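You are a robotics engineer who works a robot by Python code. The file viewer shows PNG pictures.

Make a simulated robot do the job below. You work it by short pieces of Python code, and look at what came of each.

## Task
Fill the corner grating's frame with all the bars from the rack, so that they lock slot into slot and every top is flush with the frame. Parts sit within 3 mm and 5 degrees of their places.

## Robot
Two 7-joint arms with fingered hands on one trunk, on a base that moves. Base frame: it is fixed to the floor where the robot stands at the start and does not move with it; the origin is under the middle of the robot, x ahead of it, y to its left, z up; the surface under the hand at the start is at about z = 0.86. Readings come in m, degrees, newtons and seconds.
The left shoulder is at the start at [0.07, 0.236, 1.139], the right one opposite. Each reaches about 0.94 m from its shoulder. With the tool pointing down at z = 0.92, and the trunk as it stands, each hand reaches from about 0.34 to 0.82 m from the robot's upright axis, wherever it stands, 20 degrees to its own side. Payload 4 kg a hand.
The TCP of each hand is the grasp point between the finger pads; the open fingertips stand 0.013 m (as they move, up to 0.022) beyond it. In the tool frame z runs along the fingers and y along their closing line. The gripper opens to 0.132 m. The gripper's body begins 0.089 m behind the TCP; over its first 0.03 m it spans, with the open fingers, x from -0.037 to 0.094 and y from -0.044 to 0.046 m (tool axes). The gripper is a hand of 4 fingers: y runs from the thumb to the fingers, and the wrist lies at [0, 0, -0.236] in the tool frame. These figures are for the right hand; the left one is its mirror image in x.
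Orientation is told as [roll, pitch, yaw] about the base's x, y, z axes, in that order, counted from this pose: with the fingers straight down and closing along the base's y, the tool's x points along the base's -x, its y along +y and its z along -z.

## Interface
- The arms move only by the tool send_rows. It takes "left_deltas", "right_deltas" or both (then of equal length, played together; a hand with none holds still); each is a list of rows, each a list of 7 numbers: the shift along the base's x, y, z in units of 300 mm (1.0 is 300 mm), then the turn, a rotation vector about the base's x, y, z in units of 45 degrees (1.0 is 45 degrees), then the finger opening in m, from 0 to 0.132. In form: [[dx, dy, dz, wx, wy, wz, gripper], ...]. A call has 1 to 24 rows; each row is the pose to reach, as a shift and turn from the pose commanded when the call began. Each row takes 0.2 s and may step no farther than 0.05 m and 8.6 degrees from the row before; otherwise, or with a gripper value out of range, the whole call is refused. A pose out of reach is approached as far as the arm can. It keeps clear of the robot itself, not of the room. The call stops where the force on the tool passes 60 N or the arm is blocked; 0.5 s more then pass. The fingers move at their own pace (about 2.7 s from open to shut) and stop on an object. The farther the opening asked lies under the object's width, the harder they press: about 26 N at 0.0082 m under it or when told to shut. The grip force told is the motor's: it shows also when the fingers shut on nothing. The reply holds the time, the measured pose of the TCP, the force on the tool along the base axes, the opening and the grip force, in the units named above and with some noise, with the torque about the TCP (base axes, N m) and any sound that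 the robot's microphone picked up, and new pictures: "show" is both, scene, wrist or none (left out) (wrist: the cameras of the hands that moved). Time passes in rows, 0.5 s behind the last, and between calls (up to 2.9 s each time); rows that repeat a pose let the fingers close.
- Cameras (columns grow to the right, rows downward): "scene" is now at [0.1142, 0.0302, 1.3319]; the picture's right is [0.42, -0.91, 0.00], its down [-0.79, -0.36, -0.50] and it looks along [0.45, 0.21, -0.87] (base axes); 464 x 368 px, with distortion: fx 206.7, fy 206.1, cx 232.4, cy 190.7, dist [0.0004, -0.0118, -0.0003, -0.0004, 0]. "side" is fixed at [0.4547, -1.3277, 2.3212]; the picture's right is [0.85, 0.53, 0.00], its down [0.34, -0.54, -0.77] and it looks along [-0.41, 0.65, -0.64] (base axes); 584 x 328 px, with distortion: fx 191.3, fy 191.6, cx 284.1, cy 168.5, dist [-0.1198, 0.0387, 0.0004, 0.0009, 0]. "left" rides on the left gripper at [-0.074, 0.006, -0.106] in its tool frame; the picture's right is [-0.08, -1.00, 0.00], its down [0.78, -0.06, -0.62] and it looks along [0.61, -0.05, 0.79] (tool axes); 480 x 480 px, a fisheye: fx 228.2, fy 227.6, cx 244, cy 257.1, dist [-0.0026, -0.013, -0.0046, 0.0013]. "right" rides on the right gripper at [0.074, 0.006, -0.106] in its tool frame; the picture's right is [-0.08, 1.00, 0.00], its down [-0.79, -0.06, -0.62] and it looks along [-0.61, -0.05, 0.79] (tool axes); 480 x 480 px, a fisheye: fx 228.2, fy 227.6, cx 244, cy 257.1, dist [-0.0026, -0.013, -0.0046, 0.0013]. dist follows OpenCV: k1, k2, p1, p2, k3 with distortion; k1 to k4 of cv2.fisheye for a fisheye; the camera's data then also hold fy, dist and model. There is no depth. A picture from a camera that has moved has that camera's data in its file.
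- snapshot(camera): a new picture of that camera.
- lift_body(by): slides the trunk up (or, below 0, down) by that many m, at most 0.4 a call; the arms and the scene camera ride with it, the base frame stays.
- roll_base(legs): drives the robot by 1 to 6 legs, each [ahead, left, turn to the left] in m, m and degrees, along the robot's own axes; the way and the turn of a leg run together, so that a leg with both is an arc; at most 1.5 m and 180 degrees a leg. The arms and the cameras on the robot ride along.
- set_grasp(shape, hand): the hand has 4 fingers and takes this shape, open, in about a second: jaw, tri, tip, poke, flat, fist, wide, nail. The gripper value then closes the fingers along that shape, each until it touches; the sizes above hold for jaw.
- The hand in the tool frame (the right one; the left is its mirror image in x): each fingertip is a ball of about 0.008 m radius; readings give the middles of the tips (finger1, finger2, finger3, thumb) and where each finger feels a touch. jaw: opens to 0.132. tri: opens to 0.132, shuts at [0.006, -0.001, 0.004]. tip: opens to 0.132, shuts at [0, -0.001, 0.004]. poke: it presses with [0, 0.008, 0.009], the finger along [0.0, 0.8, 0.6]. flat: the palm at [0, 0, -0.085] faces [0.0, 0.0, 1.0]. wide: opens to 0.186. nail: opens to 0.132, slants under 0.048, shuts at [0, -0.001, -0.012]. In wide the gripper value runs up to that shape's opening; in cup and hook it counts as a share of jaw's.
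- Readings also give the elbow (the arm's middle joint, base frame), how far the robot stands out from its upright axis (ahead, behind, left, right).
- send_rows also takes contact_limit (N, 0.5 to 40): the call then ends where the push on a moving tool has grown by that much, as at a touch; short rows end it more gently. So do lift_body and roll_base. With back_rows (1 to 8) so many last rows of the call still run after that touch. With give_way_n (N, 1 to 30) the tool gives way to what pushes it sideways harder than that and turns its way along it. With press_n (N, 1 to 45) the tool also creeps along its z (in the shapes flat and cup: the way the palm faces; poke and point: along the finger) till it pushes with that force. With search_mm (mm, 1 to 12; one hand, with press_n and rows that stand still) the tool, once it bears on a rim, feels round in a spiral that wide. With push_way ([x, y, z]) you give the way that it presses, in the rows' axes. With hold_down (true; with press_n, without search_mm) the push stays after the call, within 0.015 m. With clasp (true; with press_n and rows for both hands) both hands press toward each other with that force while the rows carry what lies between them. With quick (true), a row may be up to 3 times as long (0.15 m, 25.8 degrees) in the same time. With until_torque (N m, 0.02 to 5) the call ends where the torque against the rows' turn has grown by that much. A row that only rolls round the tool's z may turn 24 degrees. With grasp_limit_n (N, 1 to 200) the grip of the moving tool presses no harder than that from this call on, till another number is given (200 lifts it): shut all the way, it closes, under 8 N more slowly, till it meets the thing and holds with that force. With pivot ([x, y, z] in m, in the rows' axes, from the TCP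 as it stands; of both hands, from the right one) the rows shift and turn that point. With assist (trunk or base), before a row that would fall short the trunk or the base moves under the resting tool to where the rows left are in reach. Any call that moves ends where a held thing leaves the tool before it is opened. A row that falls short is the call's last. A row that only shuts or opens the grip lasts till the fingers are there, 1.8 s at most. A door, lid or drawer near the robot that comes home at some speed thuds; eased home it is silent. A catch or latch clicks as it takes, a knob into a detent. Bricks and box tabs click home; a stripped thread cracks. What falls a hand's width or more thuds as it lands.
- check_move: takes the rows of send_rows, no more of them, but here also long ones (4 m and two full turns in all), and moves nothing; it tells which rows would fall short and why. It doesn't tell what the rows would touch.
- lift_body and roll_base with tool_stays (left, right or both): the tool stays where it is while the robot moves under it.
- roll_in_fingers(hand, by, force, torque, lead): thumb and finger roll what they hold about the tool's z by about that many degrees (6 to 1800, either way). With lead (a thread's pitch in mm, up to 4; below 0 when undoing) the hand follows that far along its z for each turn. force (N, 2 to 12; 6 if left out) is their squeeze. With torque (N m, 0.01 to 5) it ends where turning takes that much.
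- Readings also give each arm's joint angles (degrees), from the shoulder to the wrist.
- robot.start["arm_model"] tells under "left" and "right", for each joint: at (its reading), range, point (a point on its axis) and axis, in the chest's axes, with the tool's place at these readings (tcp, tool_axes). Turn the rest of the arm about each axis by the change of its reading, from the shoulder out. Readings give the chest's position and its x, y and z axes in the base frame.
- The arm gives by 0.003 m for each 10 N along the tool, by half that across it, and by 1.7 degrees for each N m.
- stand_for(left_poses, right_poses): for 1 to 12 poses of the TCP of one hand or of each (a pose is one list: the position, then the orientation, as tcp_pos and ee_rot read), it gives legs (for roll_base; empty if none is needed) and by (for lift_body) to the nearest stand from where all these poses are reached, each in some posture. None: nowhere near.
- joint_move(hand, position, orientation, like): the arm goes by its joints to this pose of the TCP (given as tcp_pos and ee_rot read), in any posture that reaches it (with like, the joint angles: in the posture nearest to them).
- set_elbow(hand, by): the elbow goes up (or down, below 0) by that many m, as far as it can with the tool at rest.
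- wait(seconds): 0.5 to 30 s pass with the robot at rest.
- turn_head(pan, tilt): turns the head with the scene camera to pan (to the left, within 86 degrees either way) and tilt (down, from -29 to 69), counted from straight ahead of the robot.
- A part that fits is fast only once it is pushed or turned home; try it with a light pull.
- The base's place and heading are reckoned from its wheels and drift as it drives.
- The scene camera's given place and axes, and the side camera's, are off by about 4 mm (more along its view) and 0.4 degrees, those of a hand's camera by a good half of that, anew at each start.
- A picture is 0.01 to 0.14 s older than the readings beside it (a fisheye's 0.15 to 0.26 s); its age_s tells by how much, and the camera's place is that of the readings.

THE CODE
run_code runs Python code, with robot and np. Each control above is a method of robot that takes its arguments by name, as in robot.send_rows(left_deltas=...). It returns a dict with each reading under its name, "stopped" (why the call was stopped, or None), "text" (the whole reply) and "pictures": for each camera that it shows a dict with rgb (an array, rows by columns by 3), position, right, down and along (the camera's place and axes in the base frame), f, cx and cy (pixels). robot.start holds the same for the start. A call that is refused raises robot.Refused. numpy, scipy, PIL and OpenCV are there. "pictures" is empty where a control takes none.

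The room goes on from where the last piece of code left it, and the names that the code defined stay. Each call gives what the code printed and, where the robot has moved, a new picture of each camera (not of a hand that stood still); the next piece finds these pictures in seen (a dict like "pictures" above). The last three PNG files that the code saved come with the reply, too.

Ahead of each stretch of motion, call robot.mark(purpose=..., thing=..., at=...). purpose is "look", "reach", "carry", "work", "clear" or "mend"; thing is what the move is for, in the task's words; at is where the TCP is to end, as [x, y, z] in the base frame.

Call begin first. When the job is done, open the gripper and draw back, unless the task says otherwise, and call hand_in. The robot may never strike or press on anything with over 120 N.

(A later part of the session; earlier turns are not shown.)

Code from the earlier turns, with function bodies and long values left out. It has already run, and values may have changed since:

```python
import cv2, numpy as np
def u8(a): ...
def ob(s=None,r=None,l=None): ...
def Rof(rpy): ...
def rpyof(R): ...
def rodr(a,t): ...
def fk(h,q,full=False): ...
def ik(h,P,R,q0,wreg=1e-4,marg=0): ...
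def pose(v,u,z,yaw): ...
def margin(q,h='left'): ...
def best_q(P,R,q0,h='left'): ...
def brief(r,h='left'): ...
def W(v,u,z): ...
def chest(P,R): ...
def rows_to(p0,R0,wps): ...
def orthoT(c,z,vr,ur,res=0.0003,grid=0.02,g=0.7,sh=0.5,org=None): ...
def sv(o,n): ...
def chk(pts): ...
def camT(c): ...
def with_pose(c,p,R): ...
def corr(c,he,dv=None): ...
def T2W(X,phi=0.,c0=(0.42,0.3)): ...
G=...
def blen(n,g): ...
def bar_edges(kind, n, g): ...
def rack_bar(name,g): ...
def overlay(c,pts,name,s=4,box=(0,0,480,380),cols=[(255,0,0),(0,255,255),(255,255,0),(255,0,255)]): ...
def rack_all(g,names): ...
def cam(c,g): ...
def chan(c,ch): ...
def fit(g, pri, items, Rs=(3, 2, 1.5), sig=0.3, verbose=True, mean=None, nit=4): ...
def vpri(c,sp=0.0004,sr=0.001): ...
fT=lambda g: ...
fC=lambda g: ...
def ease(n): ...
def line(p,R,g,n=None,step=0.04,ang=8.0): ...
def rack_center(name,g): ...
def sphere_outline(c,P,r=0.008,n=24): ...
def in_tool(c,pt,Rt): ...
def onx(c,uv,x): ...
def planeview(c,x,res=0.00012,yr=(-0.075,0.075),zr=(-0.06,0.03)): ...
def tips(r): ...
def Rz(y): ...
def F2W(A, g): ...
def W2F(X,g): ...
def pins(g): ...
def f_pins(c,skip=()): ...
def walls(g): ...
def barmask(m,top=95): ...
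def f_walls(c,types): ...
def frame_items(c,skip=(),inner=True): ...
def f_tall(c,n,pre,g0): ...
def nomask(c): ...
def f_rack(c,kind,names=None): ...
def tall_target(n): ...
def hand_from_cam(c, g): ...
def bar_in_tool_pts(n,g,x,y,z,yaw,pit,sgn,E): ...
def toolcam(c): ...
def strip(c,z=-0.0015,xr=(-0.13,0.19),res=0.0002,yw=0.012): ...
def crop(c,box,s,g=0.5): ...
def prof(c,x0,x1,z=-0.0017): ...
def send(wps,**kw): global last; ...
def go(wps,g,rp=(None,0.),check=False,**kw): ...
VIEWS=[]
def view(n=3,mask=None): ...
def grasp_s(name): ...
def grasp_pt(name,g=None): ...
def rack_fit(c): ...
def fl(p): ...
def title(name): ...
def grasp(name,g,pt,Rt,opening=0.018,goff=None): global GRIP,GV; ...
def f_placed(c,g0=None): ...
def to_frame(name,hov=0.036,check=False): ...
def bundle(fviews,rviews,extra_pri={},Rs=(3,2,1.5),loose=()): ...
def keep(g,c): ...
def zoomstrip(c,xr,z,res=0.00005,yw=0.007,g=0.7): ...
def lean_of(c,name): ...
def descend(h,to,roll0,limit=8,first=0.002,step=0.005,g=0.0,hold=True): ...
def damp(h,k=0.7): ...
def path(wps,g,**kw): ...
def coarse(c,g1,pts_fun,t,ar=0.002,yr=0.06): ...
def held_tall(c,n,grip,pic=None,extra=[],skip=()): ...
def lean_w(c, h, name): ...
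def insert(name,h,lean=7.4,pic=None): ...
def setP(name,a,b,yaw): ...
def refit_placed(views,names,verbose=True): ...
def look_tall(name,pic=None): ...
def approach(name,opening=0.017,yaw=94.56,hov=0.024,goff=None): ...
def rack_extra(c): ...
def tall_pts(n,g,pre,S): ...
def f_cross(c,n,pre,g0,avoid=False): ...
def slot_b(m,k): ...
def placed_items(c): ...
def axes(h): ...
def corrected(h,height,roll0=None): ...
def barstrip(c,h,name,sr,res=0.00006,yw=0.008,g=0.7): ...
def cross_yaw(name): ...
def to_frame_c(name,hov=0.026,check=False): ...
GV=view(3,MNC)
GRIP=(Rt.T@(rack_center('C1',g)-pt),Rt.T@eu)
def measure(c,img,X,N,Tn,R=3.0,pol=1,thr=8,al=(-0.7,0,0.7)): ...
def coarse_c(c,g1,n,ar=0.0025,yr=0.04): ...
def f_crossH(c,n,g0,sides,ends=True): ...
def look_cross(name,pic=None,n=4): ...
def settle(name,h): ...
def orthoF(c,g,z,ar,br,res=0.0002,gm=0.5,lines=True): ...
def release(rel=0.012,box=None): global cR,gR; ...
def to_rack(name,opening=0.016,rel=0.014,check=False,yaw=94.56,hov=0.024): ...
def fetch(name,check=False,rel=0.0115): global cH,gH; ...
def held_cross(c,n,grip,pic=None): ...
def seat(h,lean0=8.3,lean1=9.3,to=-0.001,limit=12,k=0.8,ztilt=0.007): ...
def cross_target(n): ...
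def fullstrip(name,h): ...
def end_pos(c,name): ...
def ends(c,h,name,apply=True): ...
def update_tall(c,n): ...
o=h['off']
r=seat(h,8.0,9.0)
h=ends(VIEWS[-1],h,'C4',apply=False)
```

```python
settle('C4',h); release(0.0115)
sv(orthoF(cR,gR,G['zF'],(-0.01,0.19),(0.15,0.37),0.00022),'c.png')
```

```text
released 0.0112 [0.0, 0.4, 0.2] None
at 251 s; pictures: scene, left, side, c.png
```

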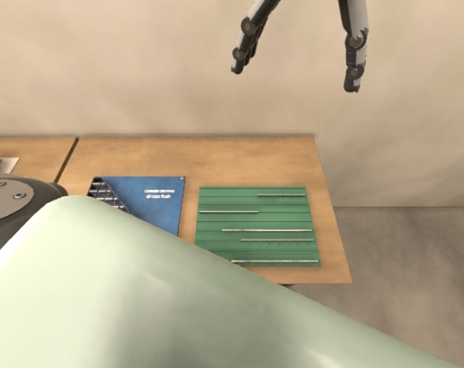

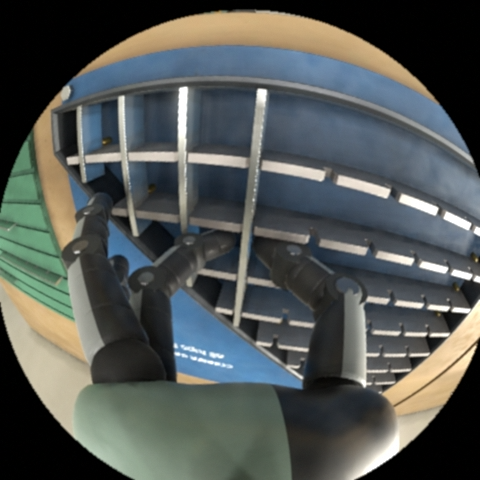

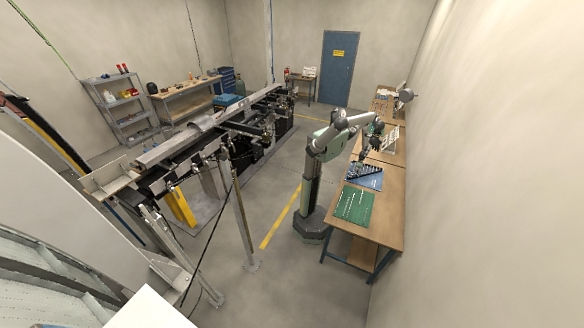

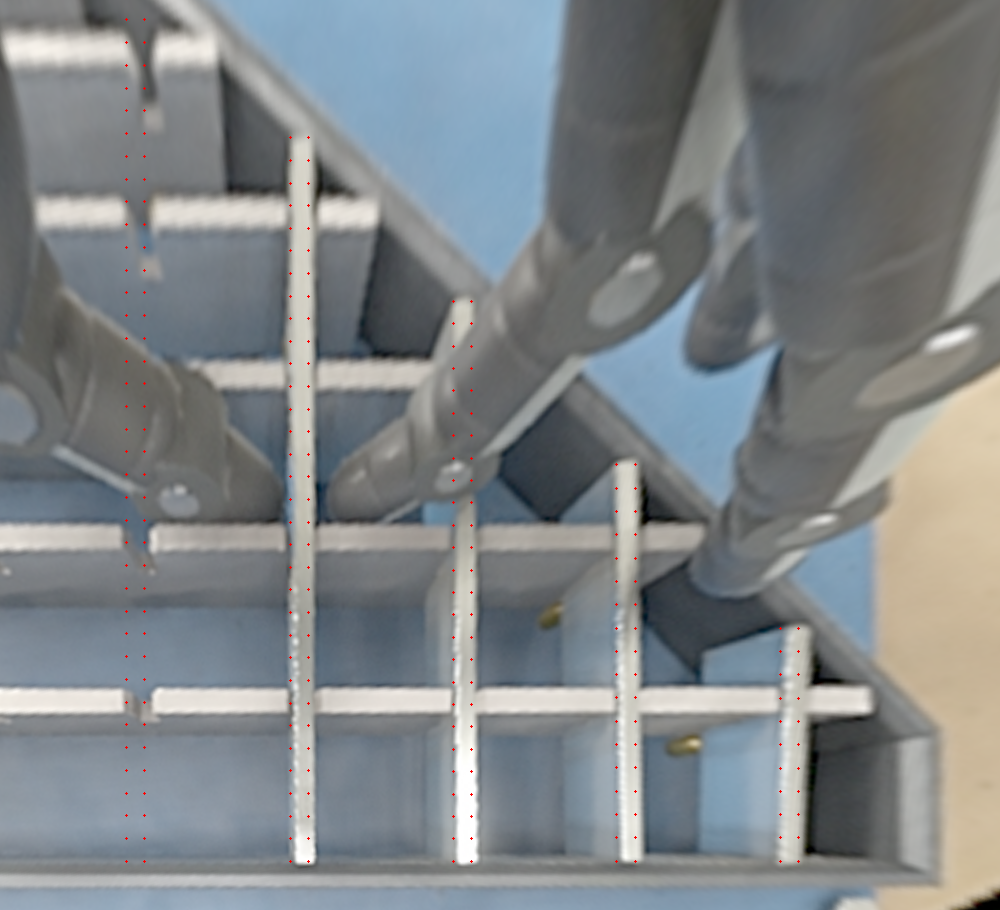

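```python
LEAND=2.0; GOFF=np.array([0,-0.0005,-0.0003]); fetch('C5')
```

```text
t 256.8 stopped None pos [0.531, -0.034, 0.8974] rot [2.1, 0.1, 94.5] F [-0.3, -0.2, -0.1] T [-0.04, 0.0, 0.01] w 0.0154 gf 0.0 q [74.2, 0.2, -110.3, 50.6, -64.8, 2.0, -12.5] chest [-0.0102, 0.1413, 1.44]
rack res [(69, 0.14), (25, 0.27), (56, 0.11)] view [ 0.7  0.3 -0.3  0.4  2.5  0.6] rpy [ 2.17  0.03 94.45] hand-cmd [ 0.1 -0.8 -1.3]
t 259.2 stopped None pos [0.5307, -0.0334, 0.8735] rot [2.0, 0.2, 94.4] F [2.1, 0.1, 1.3] T [-0.01, 0.01, 0.0] w 0.0016 gf 26.0 q [71.8, -1.8, -111.7, 45.7, -62.7, 2.7, -14.6] chest [-0.0098, 0.1414, 1.4399]
touch [None, [-0.0006, 0.0033, 0.0025], None, [0.0007, -0.0009, 0.0042]]
rack res [(46, 0.14), (27, 0.23), (50, 0.1)] view [0.1 1.4 0.9 0.8 0.4 1.1] rpy [ 2.02  0.04 94.5 ] hand-cmd [-0.4 -0.3 -1.4]
grip [ 4.53 -0.93 -0.46] grasp pt [ 0.52 -0.92 -0.46] [-1.      0.0007 -0.0007]
[[-0.0228, 0.0906, -0.0035], [0.0003, 0.0085, 0.0037], [0.0228, 0.0932, -0.005], [0.0001, -0.0076, 0.0026]] [0.82, 0.25, 2.08]
at 259 s; pictures: scene, left, side
```

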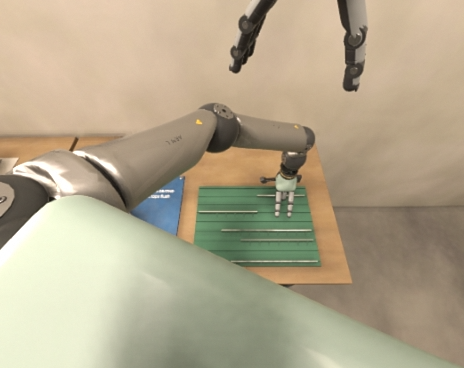

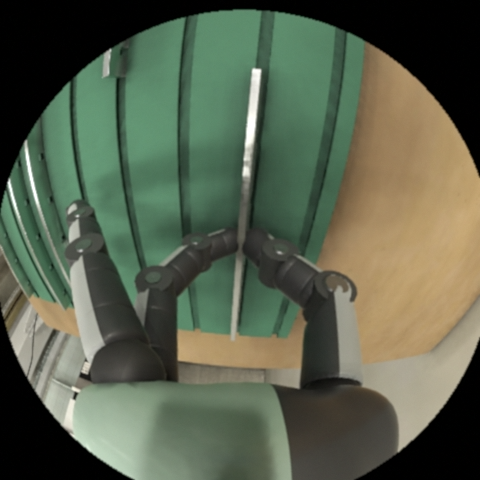

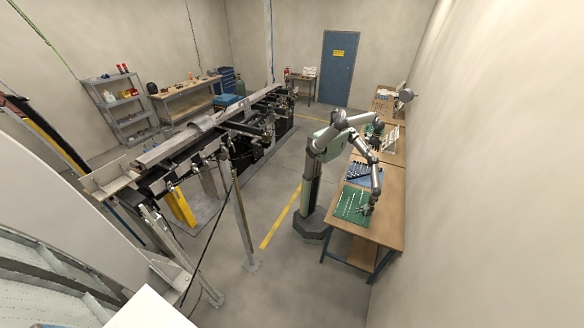

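```python
LEAND=8.0; SIDE=[1]; r=to_frame_c('C5',check=True); h=look_cross('C5','a.png',6)
update_tall(VIEWS[-1],5); h=held_cross(VIEWS[-1],5,GRIP); h=ends(VIEWS[-1],h,'C5')
sv(fullstrip('C5',h),'c.png')
```

```text
23 every row is in reach
t 264.9 stopped None pos [0.3032, 0.5604, 0.9128] rot [8.2, -0.1, -175.8] F [0.5, 1.2, -0.2] T [0.04, 0.03, 0.01] w 0.0018 gf 25.9 q [56.5, 106.9, -118.5, 116.7, -26.5, -6.6, 22.3] chest [-0.0134, 0.1433, 1.4391]
[[-0.0231, 0.0796, 0.0027], [0.0003, 0.0085, 0.0037], [0.0227, 0.0794, 0.0035], [0.0001, -0.0076, 0.0026]]
res 369 0.18 bar 58 0.12 view [ 0.3 -0.6  0.2  0.3  1.6 -1. ] slip [ 2.82 -0.76 -0.02 -1.2  -1.82] side [0.19 1.31 1.52] upright 1.54
bar off: across 2.76 along -0.59  top above frame 26.04 mm yaw 0.29 pitch -0.41 deg hand rpy [   8.18   -0.26 -175.82] hand-cmd [0.2 0.1 0.1]
tall db {9: np.float64(0.35), 8: np.float64(-0.01), 7: np.float64(0.07), 6: np.float64(0.71), 5: np.float64(0.95)}
res 370 0.18 bar 58 0.12 view [ 0.3 -0.7  0.2  0.5  1.8 -1. ] slip [ 2.82 -0.76 -0.02 -1.2  -1.82] side [0.19 1.31 1.52] upright 1.53
bar off: across 2.61 along -0.59  top above frame 26.02 mm yaw 0.29 pitch -0.42 deg hand rpy [   8.17   -0.27 -175.82] hand-cmd [0.2 0.1 0.1]
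ends {-1: (np.float64(-0.9), np.float64(-1.0), 152), 1: (np.float64(0.3), np.float64(-2.5), 40)} -> along +0.18 pitch -1.04
camera across -11.59
at 265 s; pictures: scene, left, side, a.png, c.png
```

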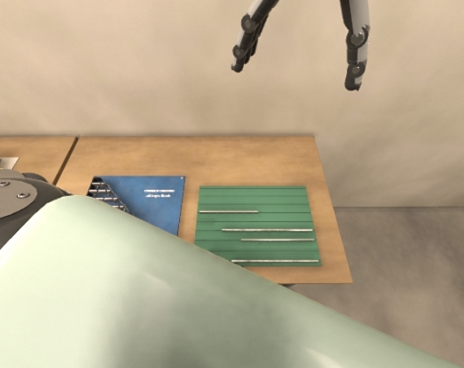

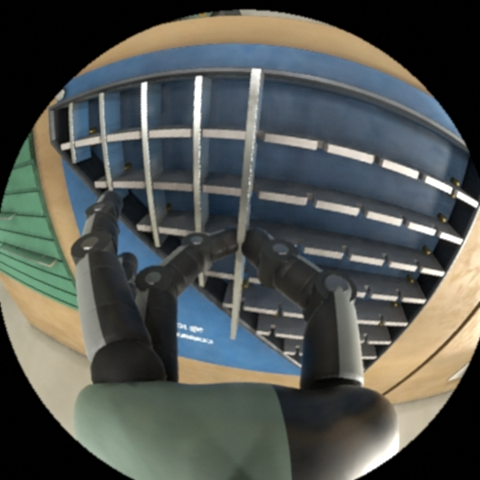

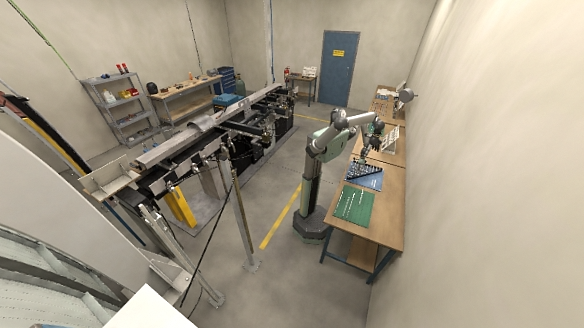

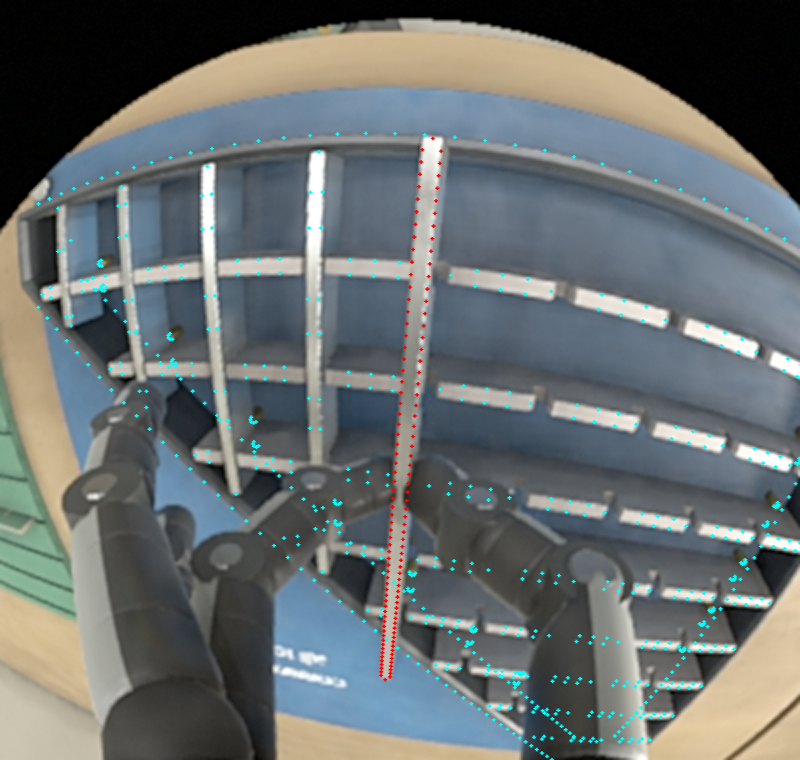

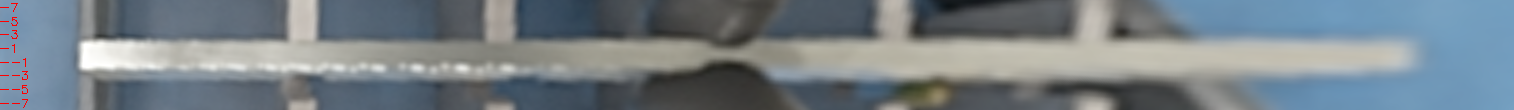

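```python
o=h['off']; h['off']=(o[0]-0.0003,o[1]-0.0002,o[2],o[3],np.radians(-0.85))
r=descend(h,0.0135,np.sin(np.radians(8)),limit=6,first=0.0015,step=0.005); brief(r)
h=look_cross('C5','a.png',6); h=ends(VIEWS[-1],h,'C5'); sv(fullstrip('C5',h),'c.png')
```

```text
t 266.4 stopped None pos [0.3033, 0.5616, 0.9004] rot [7.8, 0.9, -175.2] F [1.4, 0.1, -1.0] T [0.01, 0.0, -0.02] w 0.0018 gf 26.1 q [56.0, 105.2, -120.9, 115.6, -22.7, -7.8, 22.3] chest [-0.0131, 0.1433, 1.4391]
res 342 0.17 bar 58 0.12 view [-1.1 -1.2  0.6  1.2  3.4  0.3] slip [ 2.86 -0.54  0.03  0.94  0.14] side [0.1  0.9  1.55] upright 1.29
bar off: across 1.72 along -0.68  top above frame 13.87 mm yaw -0.12 pitch 0.59 deg hand rpy [   7.72    0.62 -175.29] hand-cmd [-0.  -1.4  0.4]
ends {-1: (np.float64(-0.9), np.float64(-0.8), 148), 1: (np.float64(0.3), np.float64(-0.5), 40)} -> along -0.11 pitch +0.40
camera across -10.08
at 266 s; pictures: scene, left, side, a.png, c.png
```

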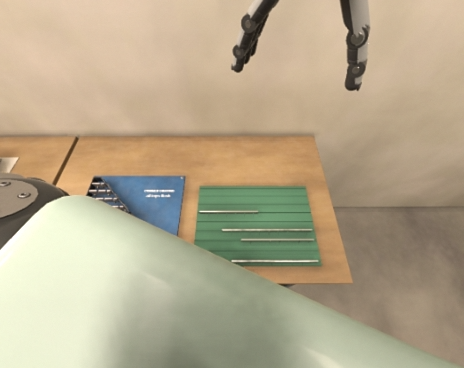

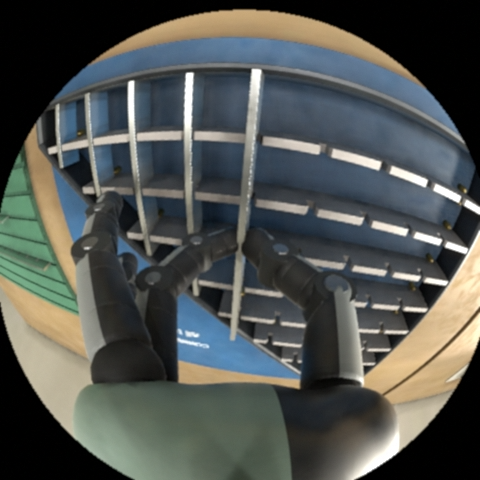

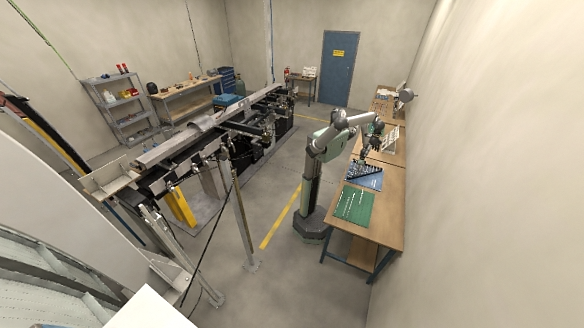

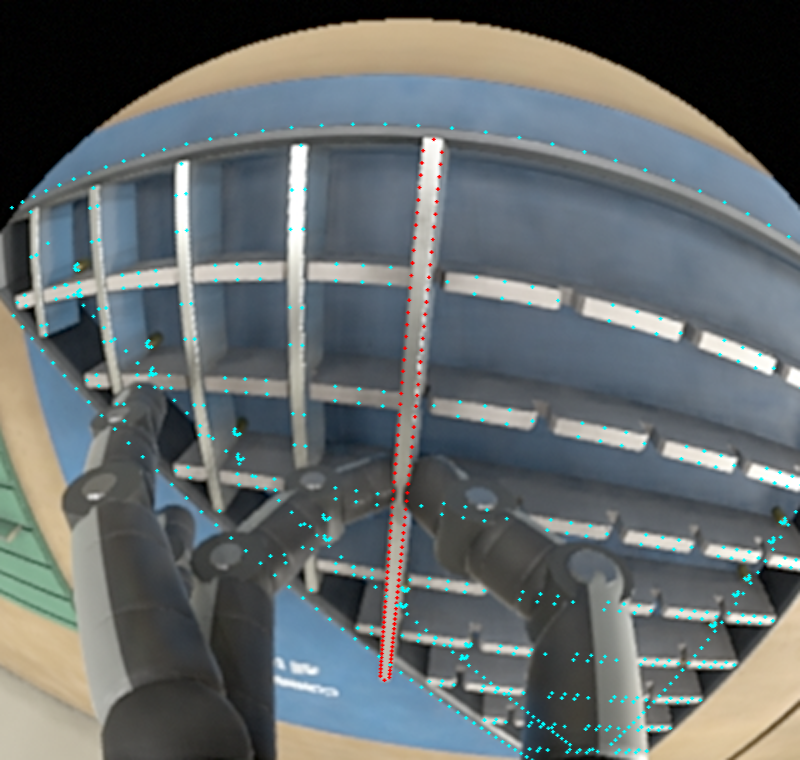

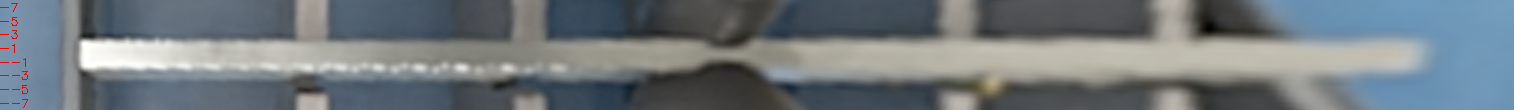

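```python
r=seat(h,8.0,9.0,k=0.85); h=look_cross('C5','a.png'); h=ends(VIEWS[-1],h,'C5',apply=False)
```

```text
t 267.9 stopped None pos [0.3027, 0.5624, 0.8851] rot [9.0, 0.4, -175.1] F [-0.3, 0.9, 3.2] T [-0.13, -0.02, -0.03] w 0.0018 gf 25.6 q [55.4, 102.6, -122.9, 112.5, -19.6, -5.5, 22.3] chest [-0.0136, 0.1432, 1.4392]
[[-0.0225, 0.0791, 0.0037], [0.0003, 0.0085, 0.0037], [0.0227, 0.0794, 0.0035], [0.0001, -0.0076, 0.0026]] [[-0.0228, 0.0762, 0.0104], [-0.0001, 0.0027, 0.0032], None, [-0.0003, -0.0016, 0.0037]] []
res 307 0.19 bar 56 0.15 view [-1.5 -1.2  1.   2.7  2.  -0.6] slip [ 2.86 -0.43  0.04  4.78  0.76] side [0.15 0.46 1.33] upright 1.64
bar off: across 0.19 along -0.40  top above frame -0.70 mm yaw 0.11 pitch 0.41 deg hand rpy [   8.89    0.41 -175.3 ] hand-cmd [ 0.  -1.3  0.7]
ends {-1: (np.float64(-0.9), np.float64(-1.1), 215), 1: (np.float64(0.3), np.float64(3.7), 25)} -> along -0.08 pitch +1.23
at 268 s; pictures: scene, left, side, a.png
```

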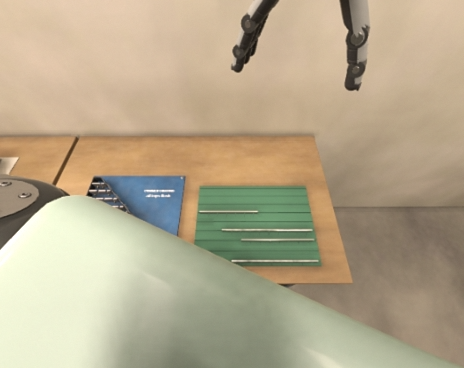

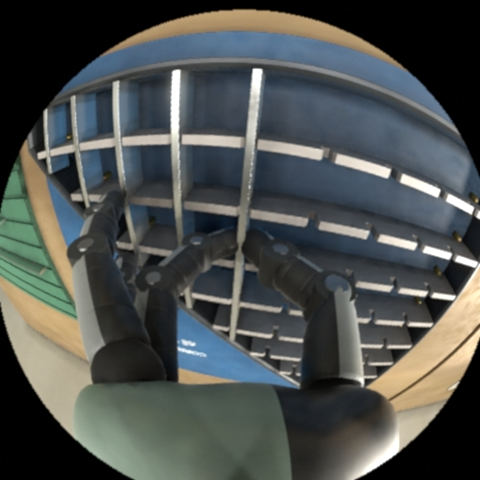

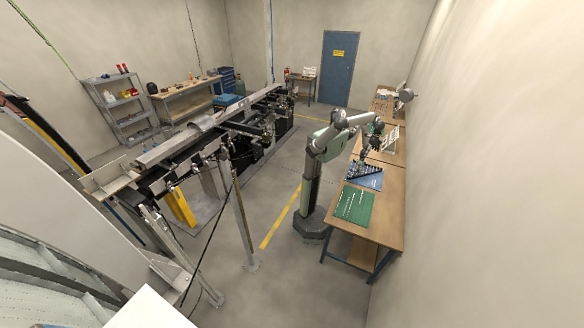

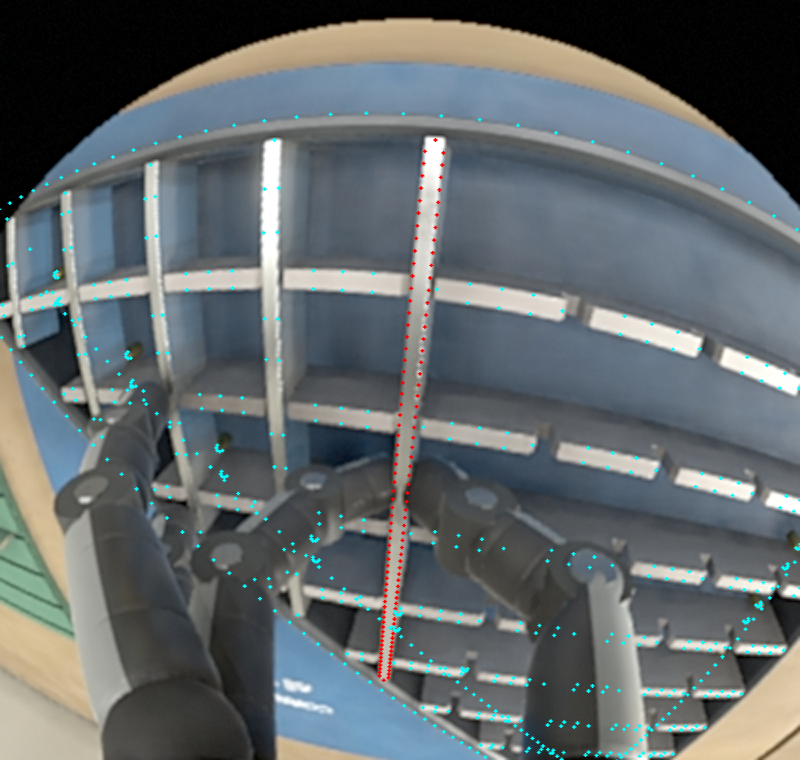

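```python
settle('C5',h); release(0.0115)
sv(orthoF(cR,gR,G['zF'],(-0.01,0.22),(0.11,0.37),0.00026),'c.png')
```

```text
released 0.011 [-0.4, -0.4, 0.4] [[-0.0234, 0.0769, 0.0093], None, None, None]
at 270 s; pictures: scene, left, side, c.png
```

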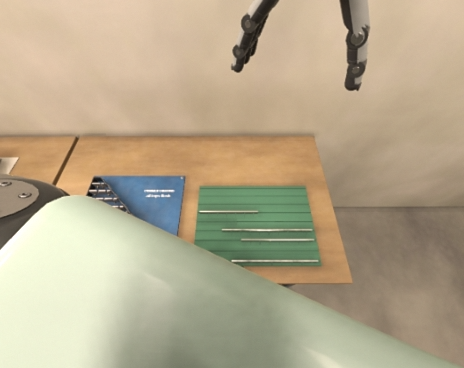

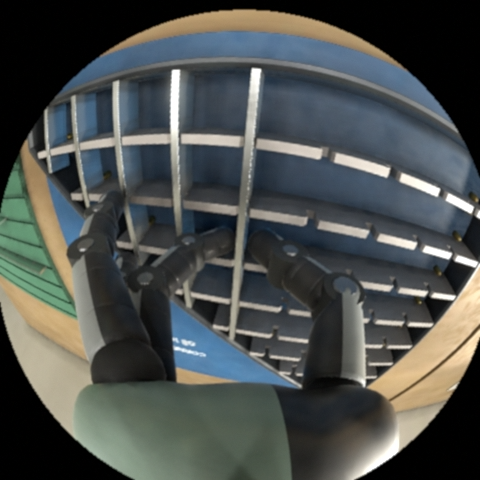

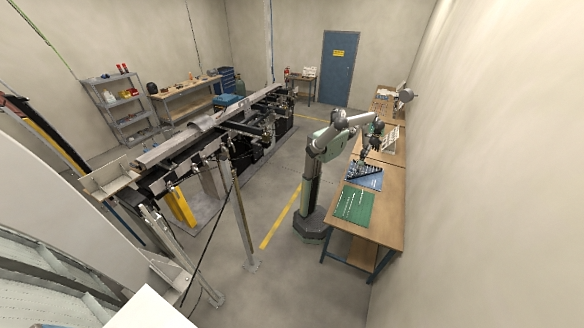

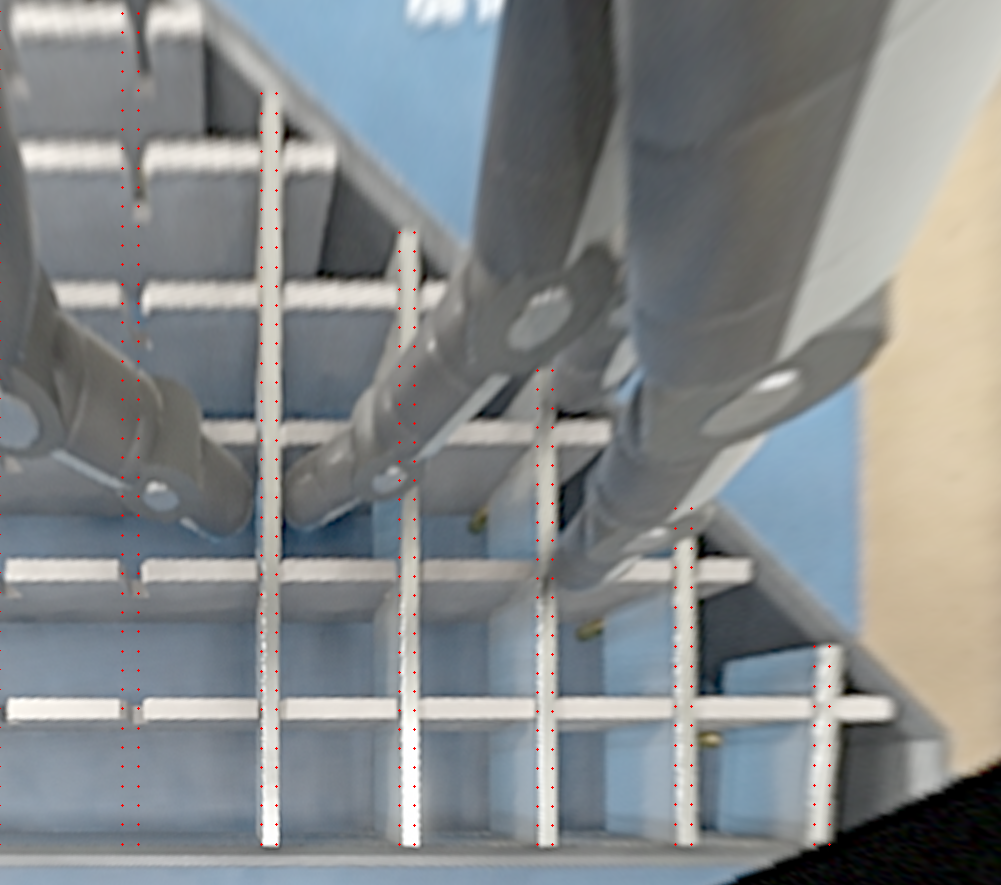

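```python
cR5,gR5=cR,gR
LEAND=2.0; GOFF=np.array([0,-0.0005,-0.0003]); fetch('C6')
```

```text
t 274.2 stopped None pos [0.4409, 0.1657, 0.8972] rot [2.0, -0.2, 94.3] F [0.4, 0.1, 0.4] T [0.0, 0.01, -0.02] w 0.0158 gf 0.2 q [68.4, 38.1, -103.5, 102.1, -67.0, -20.2, -4.3] chest [-0.011, 0.142, 1.4365]
rack res [(54, 0.13), (27, 0.16), (83, 0.11)] view [-0.4  0.5  0.3  2.3  2.2  0.5] rpy [ 2.06 -0.24 94.35] hand-cmd [ 0.5 -2.1 -0.9]
t 276.4 stopped None pos [0.4393, 0.1697, 0.8735] rot [2.1, 0.3, 94.9] F [0.3, -0.6, 0.2] T [0.0, 0.0, 0.02] w 0.0012 gf 25.6 q [65.9, 38.0, -104.2, 99.5, -63.5, -21.3, -7.0] chest [-0.011, 0.1423, 1.4364]
touch [None, [0.0002, 0.0006, 0.0041], None, [0.0004, -0.0028, 0.0038]]
rack res [(44, 0.38), (18, 0.11), (73, 0.25)] view [ 1.2 -0.5  0.5  3.   4.4  4.9] rpy [ 2.2   0.16 95.07] hand-cmd [ 0.9 -1.3 -0.1]
grip [-4.24 -0.12  0.44] grasp pt [ 0.78 -0.07  0.46] [-1.     -0.0092 -0.0032]
[[-0.023, 0.0974, -0.0079], [0.0, 0.0056, 0.0053], [0.0231, 0.0982, -0.0076], [0.0001, -0.0085, 0.0031]] [0.76, 0.06, 2.32]
at 276 s; pictures: scene, left, side
```

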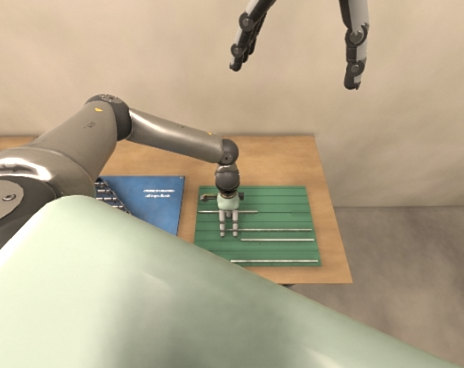

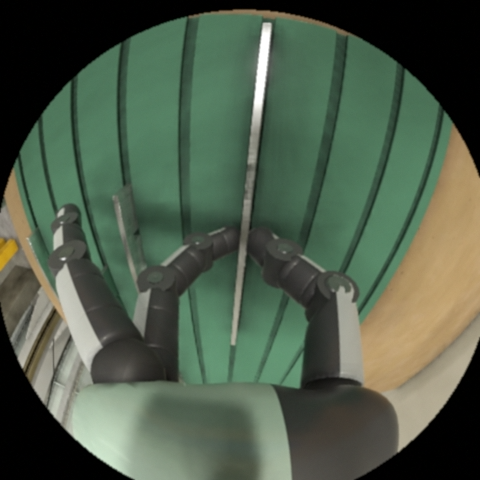

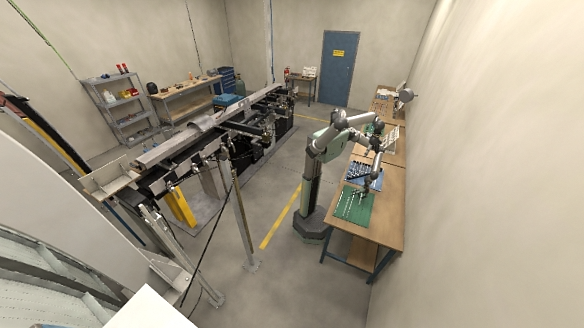

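```python
GRIP=(np.array([GRIP[0][0],GRIP[0][1],0.0]),GRIP[1])
LEAND=8.0; SIDE=[1]; r=to_frame_c('C6',check=True); h=look_cross('C6','a.png',6)
update_tall(VIEWS[-1],6); h=held_cross(VIEWS[-1],6,GRIP); h=ends(VIEWS[-1],h,'C6')
sv(fullstrip('C6',h),'c.png')
```

```text
19 every row is in reach
t 280.6 stopped None pos [0.3254, 0.5988, 0.9136] rot [8.0, -0.1, -175.5] F [-0.4, -0.8, -1.5] T [-0.03, 0.0, -0.03] w 0.0015 gf 25.4 q [57.3, 107.3, -116.1, 110.3, -29.5, -0.5, 20.2] chest [-0.0121, 0.1433, 1.4362]
[[-0.0235, 0.0776, 0.0039], [-0.0007, 0.0063, 0.0037], [0.0228, 0.0774, 0.004], [0.0003, -0.0073, 0.0026]]
res 405 0.19 bar 67 0.13 view [-1.7 -1.3  1.5 -0.1  0.1 -0.6] slip [ 0.71  0.45 -0.02 -4.49  0.98] side [-0.02  0.53  1.14] upright 1.22
bar off: across 1.67 along 0.22  top above frame 26.26 mm yaw 0.44 pitch -0.17 deg hand rpy [   7.97   -0.11 -175.59] hand-cmd [-0.2 -1.   0.3]
tall db {9: np.float64(0.3), 8: np.float64(0.08), 7: np.float64(-0.09), 6: np.float64(0.6), 5: np.float64(0.94), 4: np.float64(1.2)}
res 405 0.19 bar 67 0.13 view [-1.7 -1.3  1.5 -0.1  0.1 -0.6] slip [ 0.71  0.45 -0.02 -4.49  0.98] side [-0.02  0.53  1.14] upright 1.22
bar off: across 1.59 along 0.22  top above frame 26.27 mm yaw 0.44 pitch -0.17 deg hand rpy [   7.97   -0.11 -175.59] hand-cmd [-0.2 -1.   0.3]
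ends {1: (np.float64(0.3), np.float64(6.2), 34)} -> along -0.21 pitch +1.46
camera across -9.64
at 281 s; pictures: scene, left, side, a.png, c.png
```

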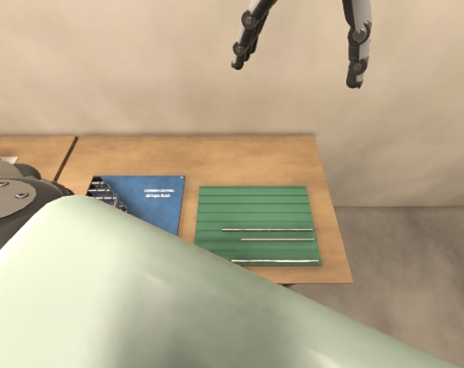

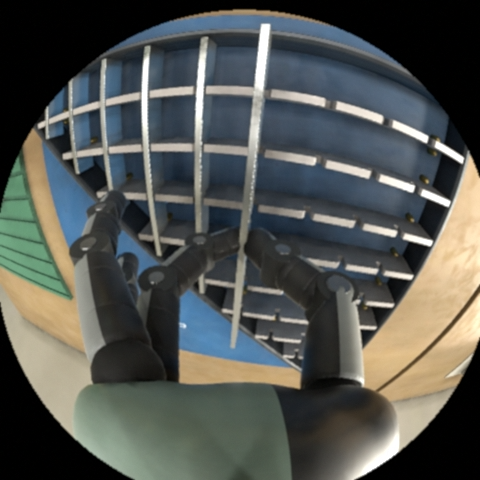

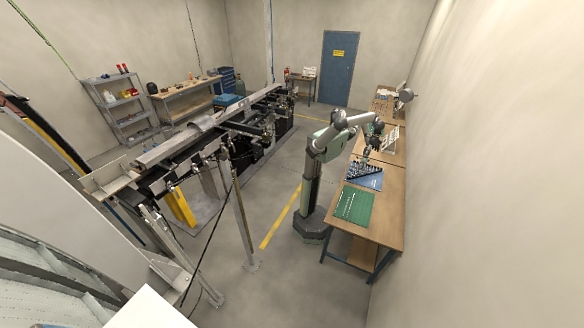

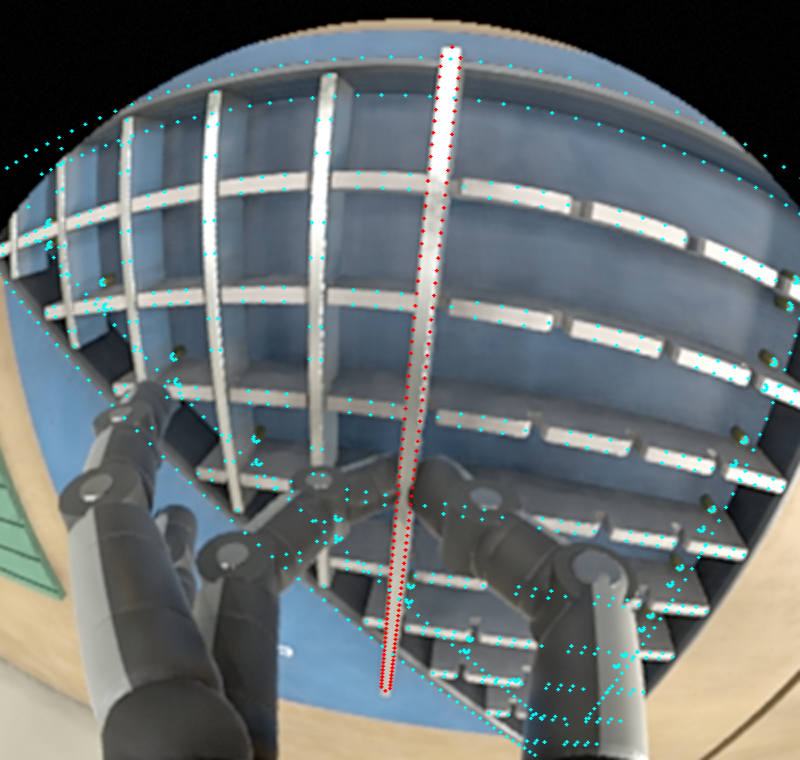

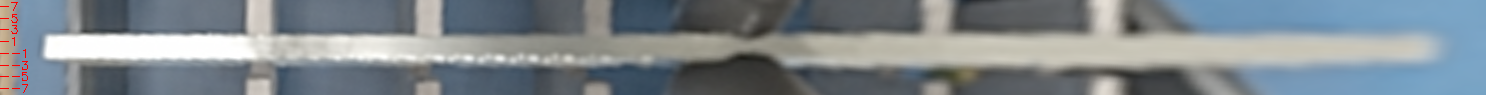

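```python
def cr(c,box,s=8):
    x0,y0,x1,y1=box; return cv2.resize(u8(c['rgb'])[y0:y1,x0:x1],None,fx=s,fy=s,interpolation=cv2.INTER_CUBIC)
c=VIEWS[-1]
sv(np.vstack([np.hstack([cr(GV,(240,5,290,55)),cr(c,(240,5,290,55))]),np.hstack([cr(GV,(210,315,260,365)),cr(c,(210,315,260,365))])]),'b.png')
```

```text
at 281 s; pictures: b.png
```

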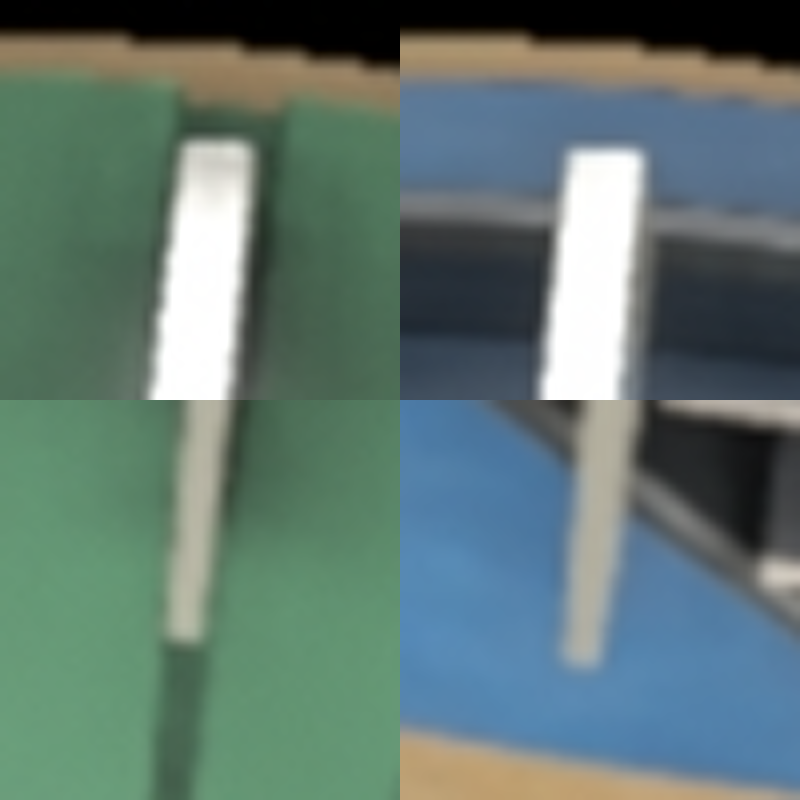

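```python
GRIP=(np.array([GRIP[0][0],GRIP[0][1],-0.0005]),GRIP[1])
h=held_cross(VIEWS[-1],6,GRIP)
o=h['off']; h['off']=(o[0]-0.0004,0.0,o[2],o[3],np.radians(0.95))
r=descend(h,0.0135,np.sin(np.radians(8)),limit=6,first=0.0015,step=0.005); brief(r)
h=look_cross('C6','a.png',6); h=ends(VIEWS[-1],h,'C6'); sv(fullstrip('C6',h),'c.png')
```

```text
res 405 0.19 bar 67 0.12 view [-1.7 -1.3  1.5 -0.1  0.1 -0.6] slip [ 0.72  0.56 -0.03 -4.54  1.21] side [-0.04  0.54  1.12] upright 1.21
bar off: across 1.54 along 0.32  top above frame 26.76 mm yaw 0.44 pitch -0.15 deg hand rpy [   7.97   -0.11 -175.59] hand-cmd [-0.2 -1.   0.3]
t 282.0 stopped None pos [0.3254, 0.5987, 0.8995] rot [8.0, -0.6, -174.9] F [-0.7, -0.4, -0.7] T [0.02, 0.01, 0.0] w 0.0015 gf 25.6 q [56.9, 104.8, -117.7, 108.2, -27.6, -0.2, 21.2] chest [-0.0118, 0.1434, 1.4362]
res 366 0.2 bar 69 0.14 view [-0.5  0.2  0.7 -1.4 -0.2  1.1] slip [ 0.77  0.21  0.03 -3.14  1.64] side [-0.02  0.54  1.18] upright 1.14
bar off: across 0.75 along -0.35  top above frame 12.96 mm yaw 0.03 pitch -0.70 deg hand rpy [   8.04   -0.69 -175.1 ] hand-cmd [-0.4 -1.3 -0.3]
ends {1: (np.float64(-0.6), np.float64(2.4), 36)} -> along -0.54 pitch +0.05
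camera across -9.15
at 282 s; pictures: scene, left, side, a.png, c.png
```

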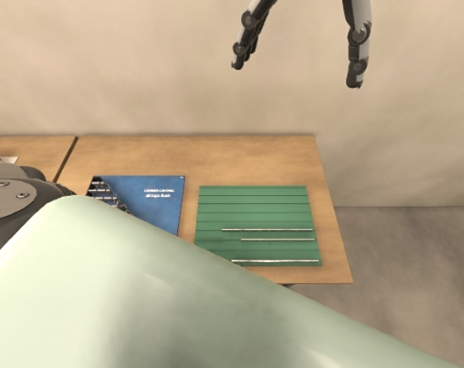

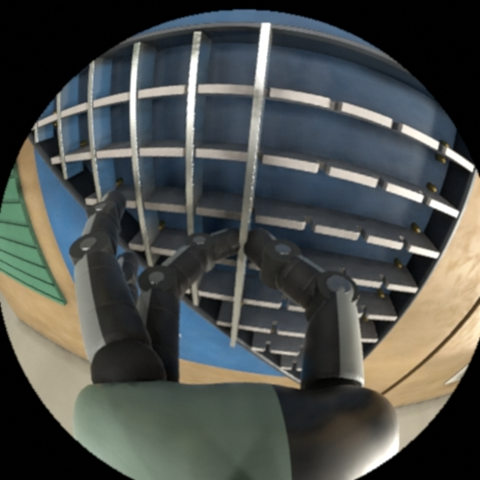

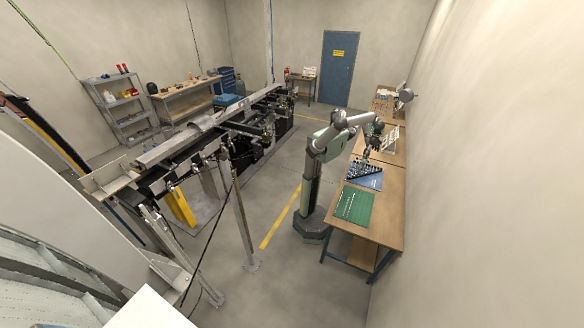

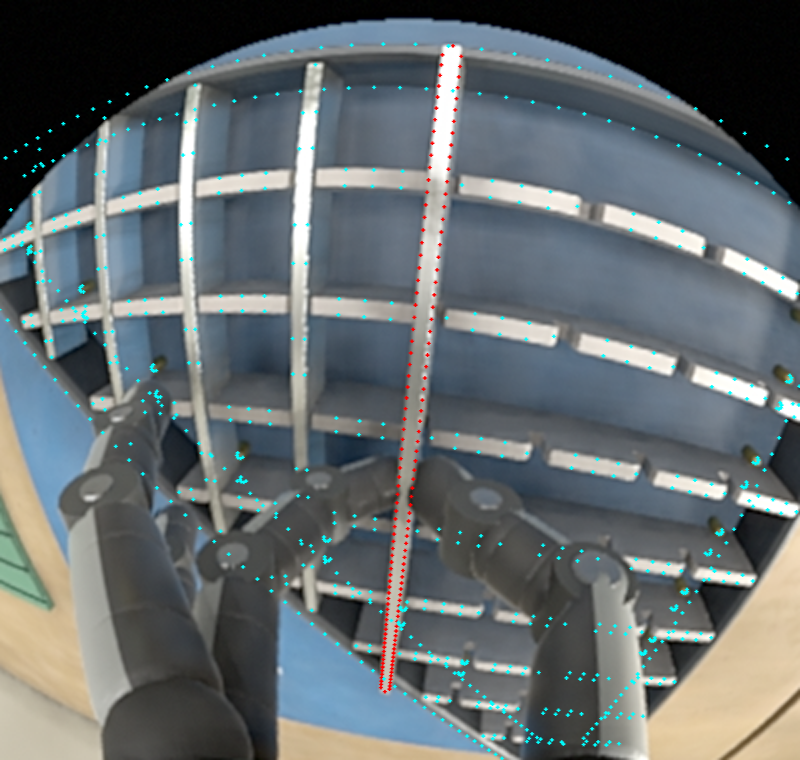

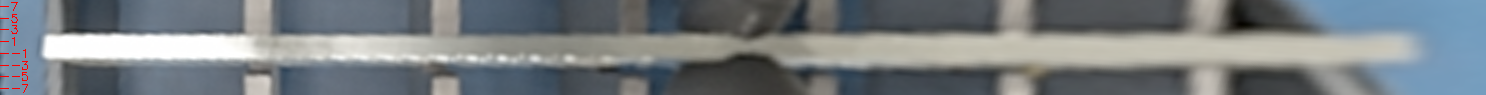

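```python
o=h['off']; h['off']=(o[0]-0.0003,o[1],o[2],o[3],o[4])
r=seat(h,8.0,9.0,k=0.85); h=look_cross('C6','a.png'); h=ends(VIEWS[-1],h,'C6',apply=False)
```

```text
t 283.4 stopped None pos [0.3269, 0.6009, 0.8858] rot [9.2, -1.0, -175.0] F [-1.6, -2.1, 1.5] T [-0.17, -0.04, -0.02] w 0.0017 gf 26.5 q [56.3, 102.5, -119.6, 105.4, -24.8, 2.1, 21.3] chest [-0.012, 0.1432, 1.4363]
[[-0.0235, 0.0776, 0.0039], [-0.0007, 0.0063, 0.0037], [0.023, 0.0785, 0.0027], [0.0003, -0.0073, 0.0026]] [None, [-0.0005, 0.0017, 0.0046], [0.023, 0.0774, 0.0096], [0.0002, -0.0024, 0.0027]] []
res 323 0.19 bar 68 0.11 view [-1.1 -0.4  1.7  6.8  0.5 -0.5] slip [ 0.81  0.54 -0.03  3.01  1.21] side [-0.05  0.31  0.83] upright 1.39
bar off: across 0.27 along 0.18  top above frame 0.18 mm yaw 0.44 pitch -1.02 deg hand rpy [   8.82   -0.98 -175.15] hand-cmd [-0.7 -1.2  0.9]
ends {1: (np.float64(-0.6), np.float64(6.6), 46)} -> along -0.32 pitch +0.97
at 283 s; pictures: scene, left, side, a.png
```

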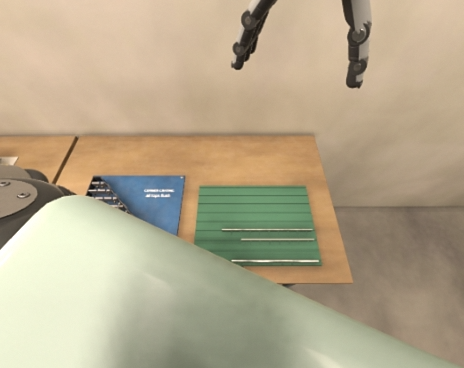

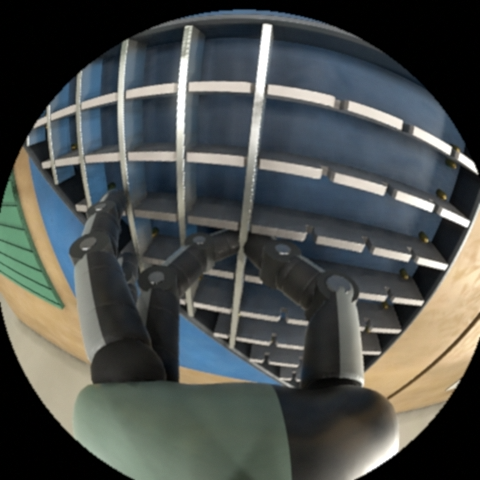

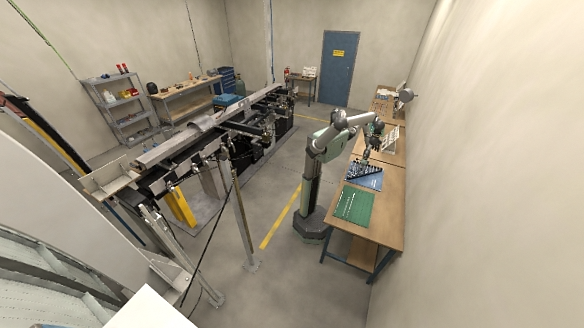

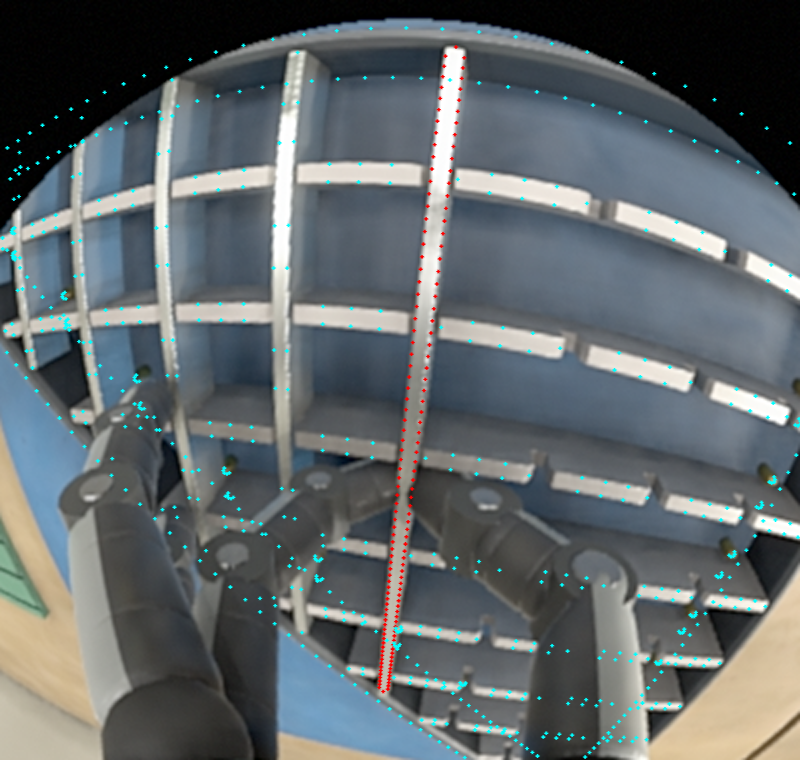

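```python
settle('C6',h); release(0.0115)
sv(orthoF(cR,gR,G['zF'],(-0.01,0.26),(0.07,0.37),0.0003),'c.png')
```

```text
released 0.0113 [0.2, -0.3, 1.0] [[-0.0231, 0.0739, 0.0102], None, [0.023, 0.0792, 0.0093], None]
at 285 s; pictures: scene, left, side, c.png
```

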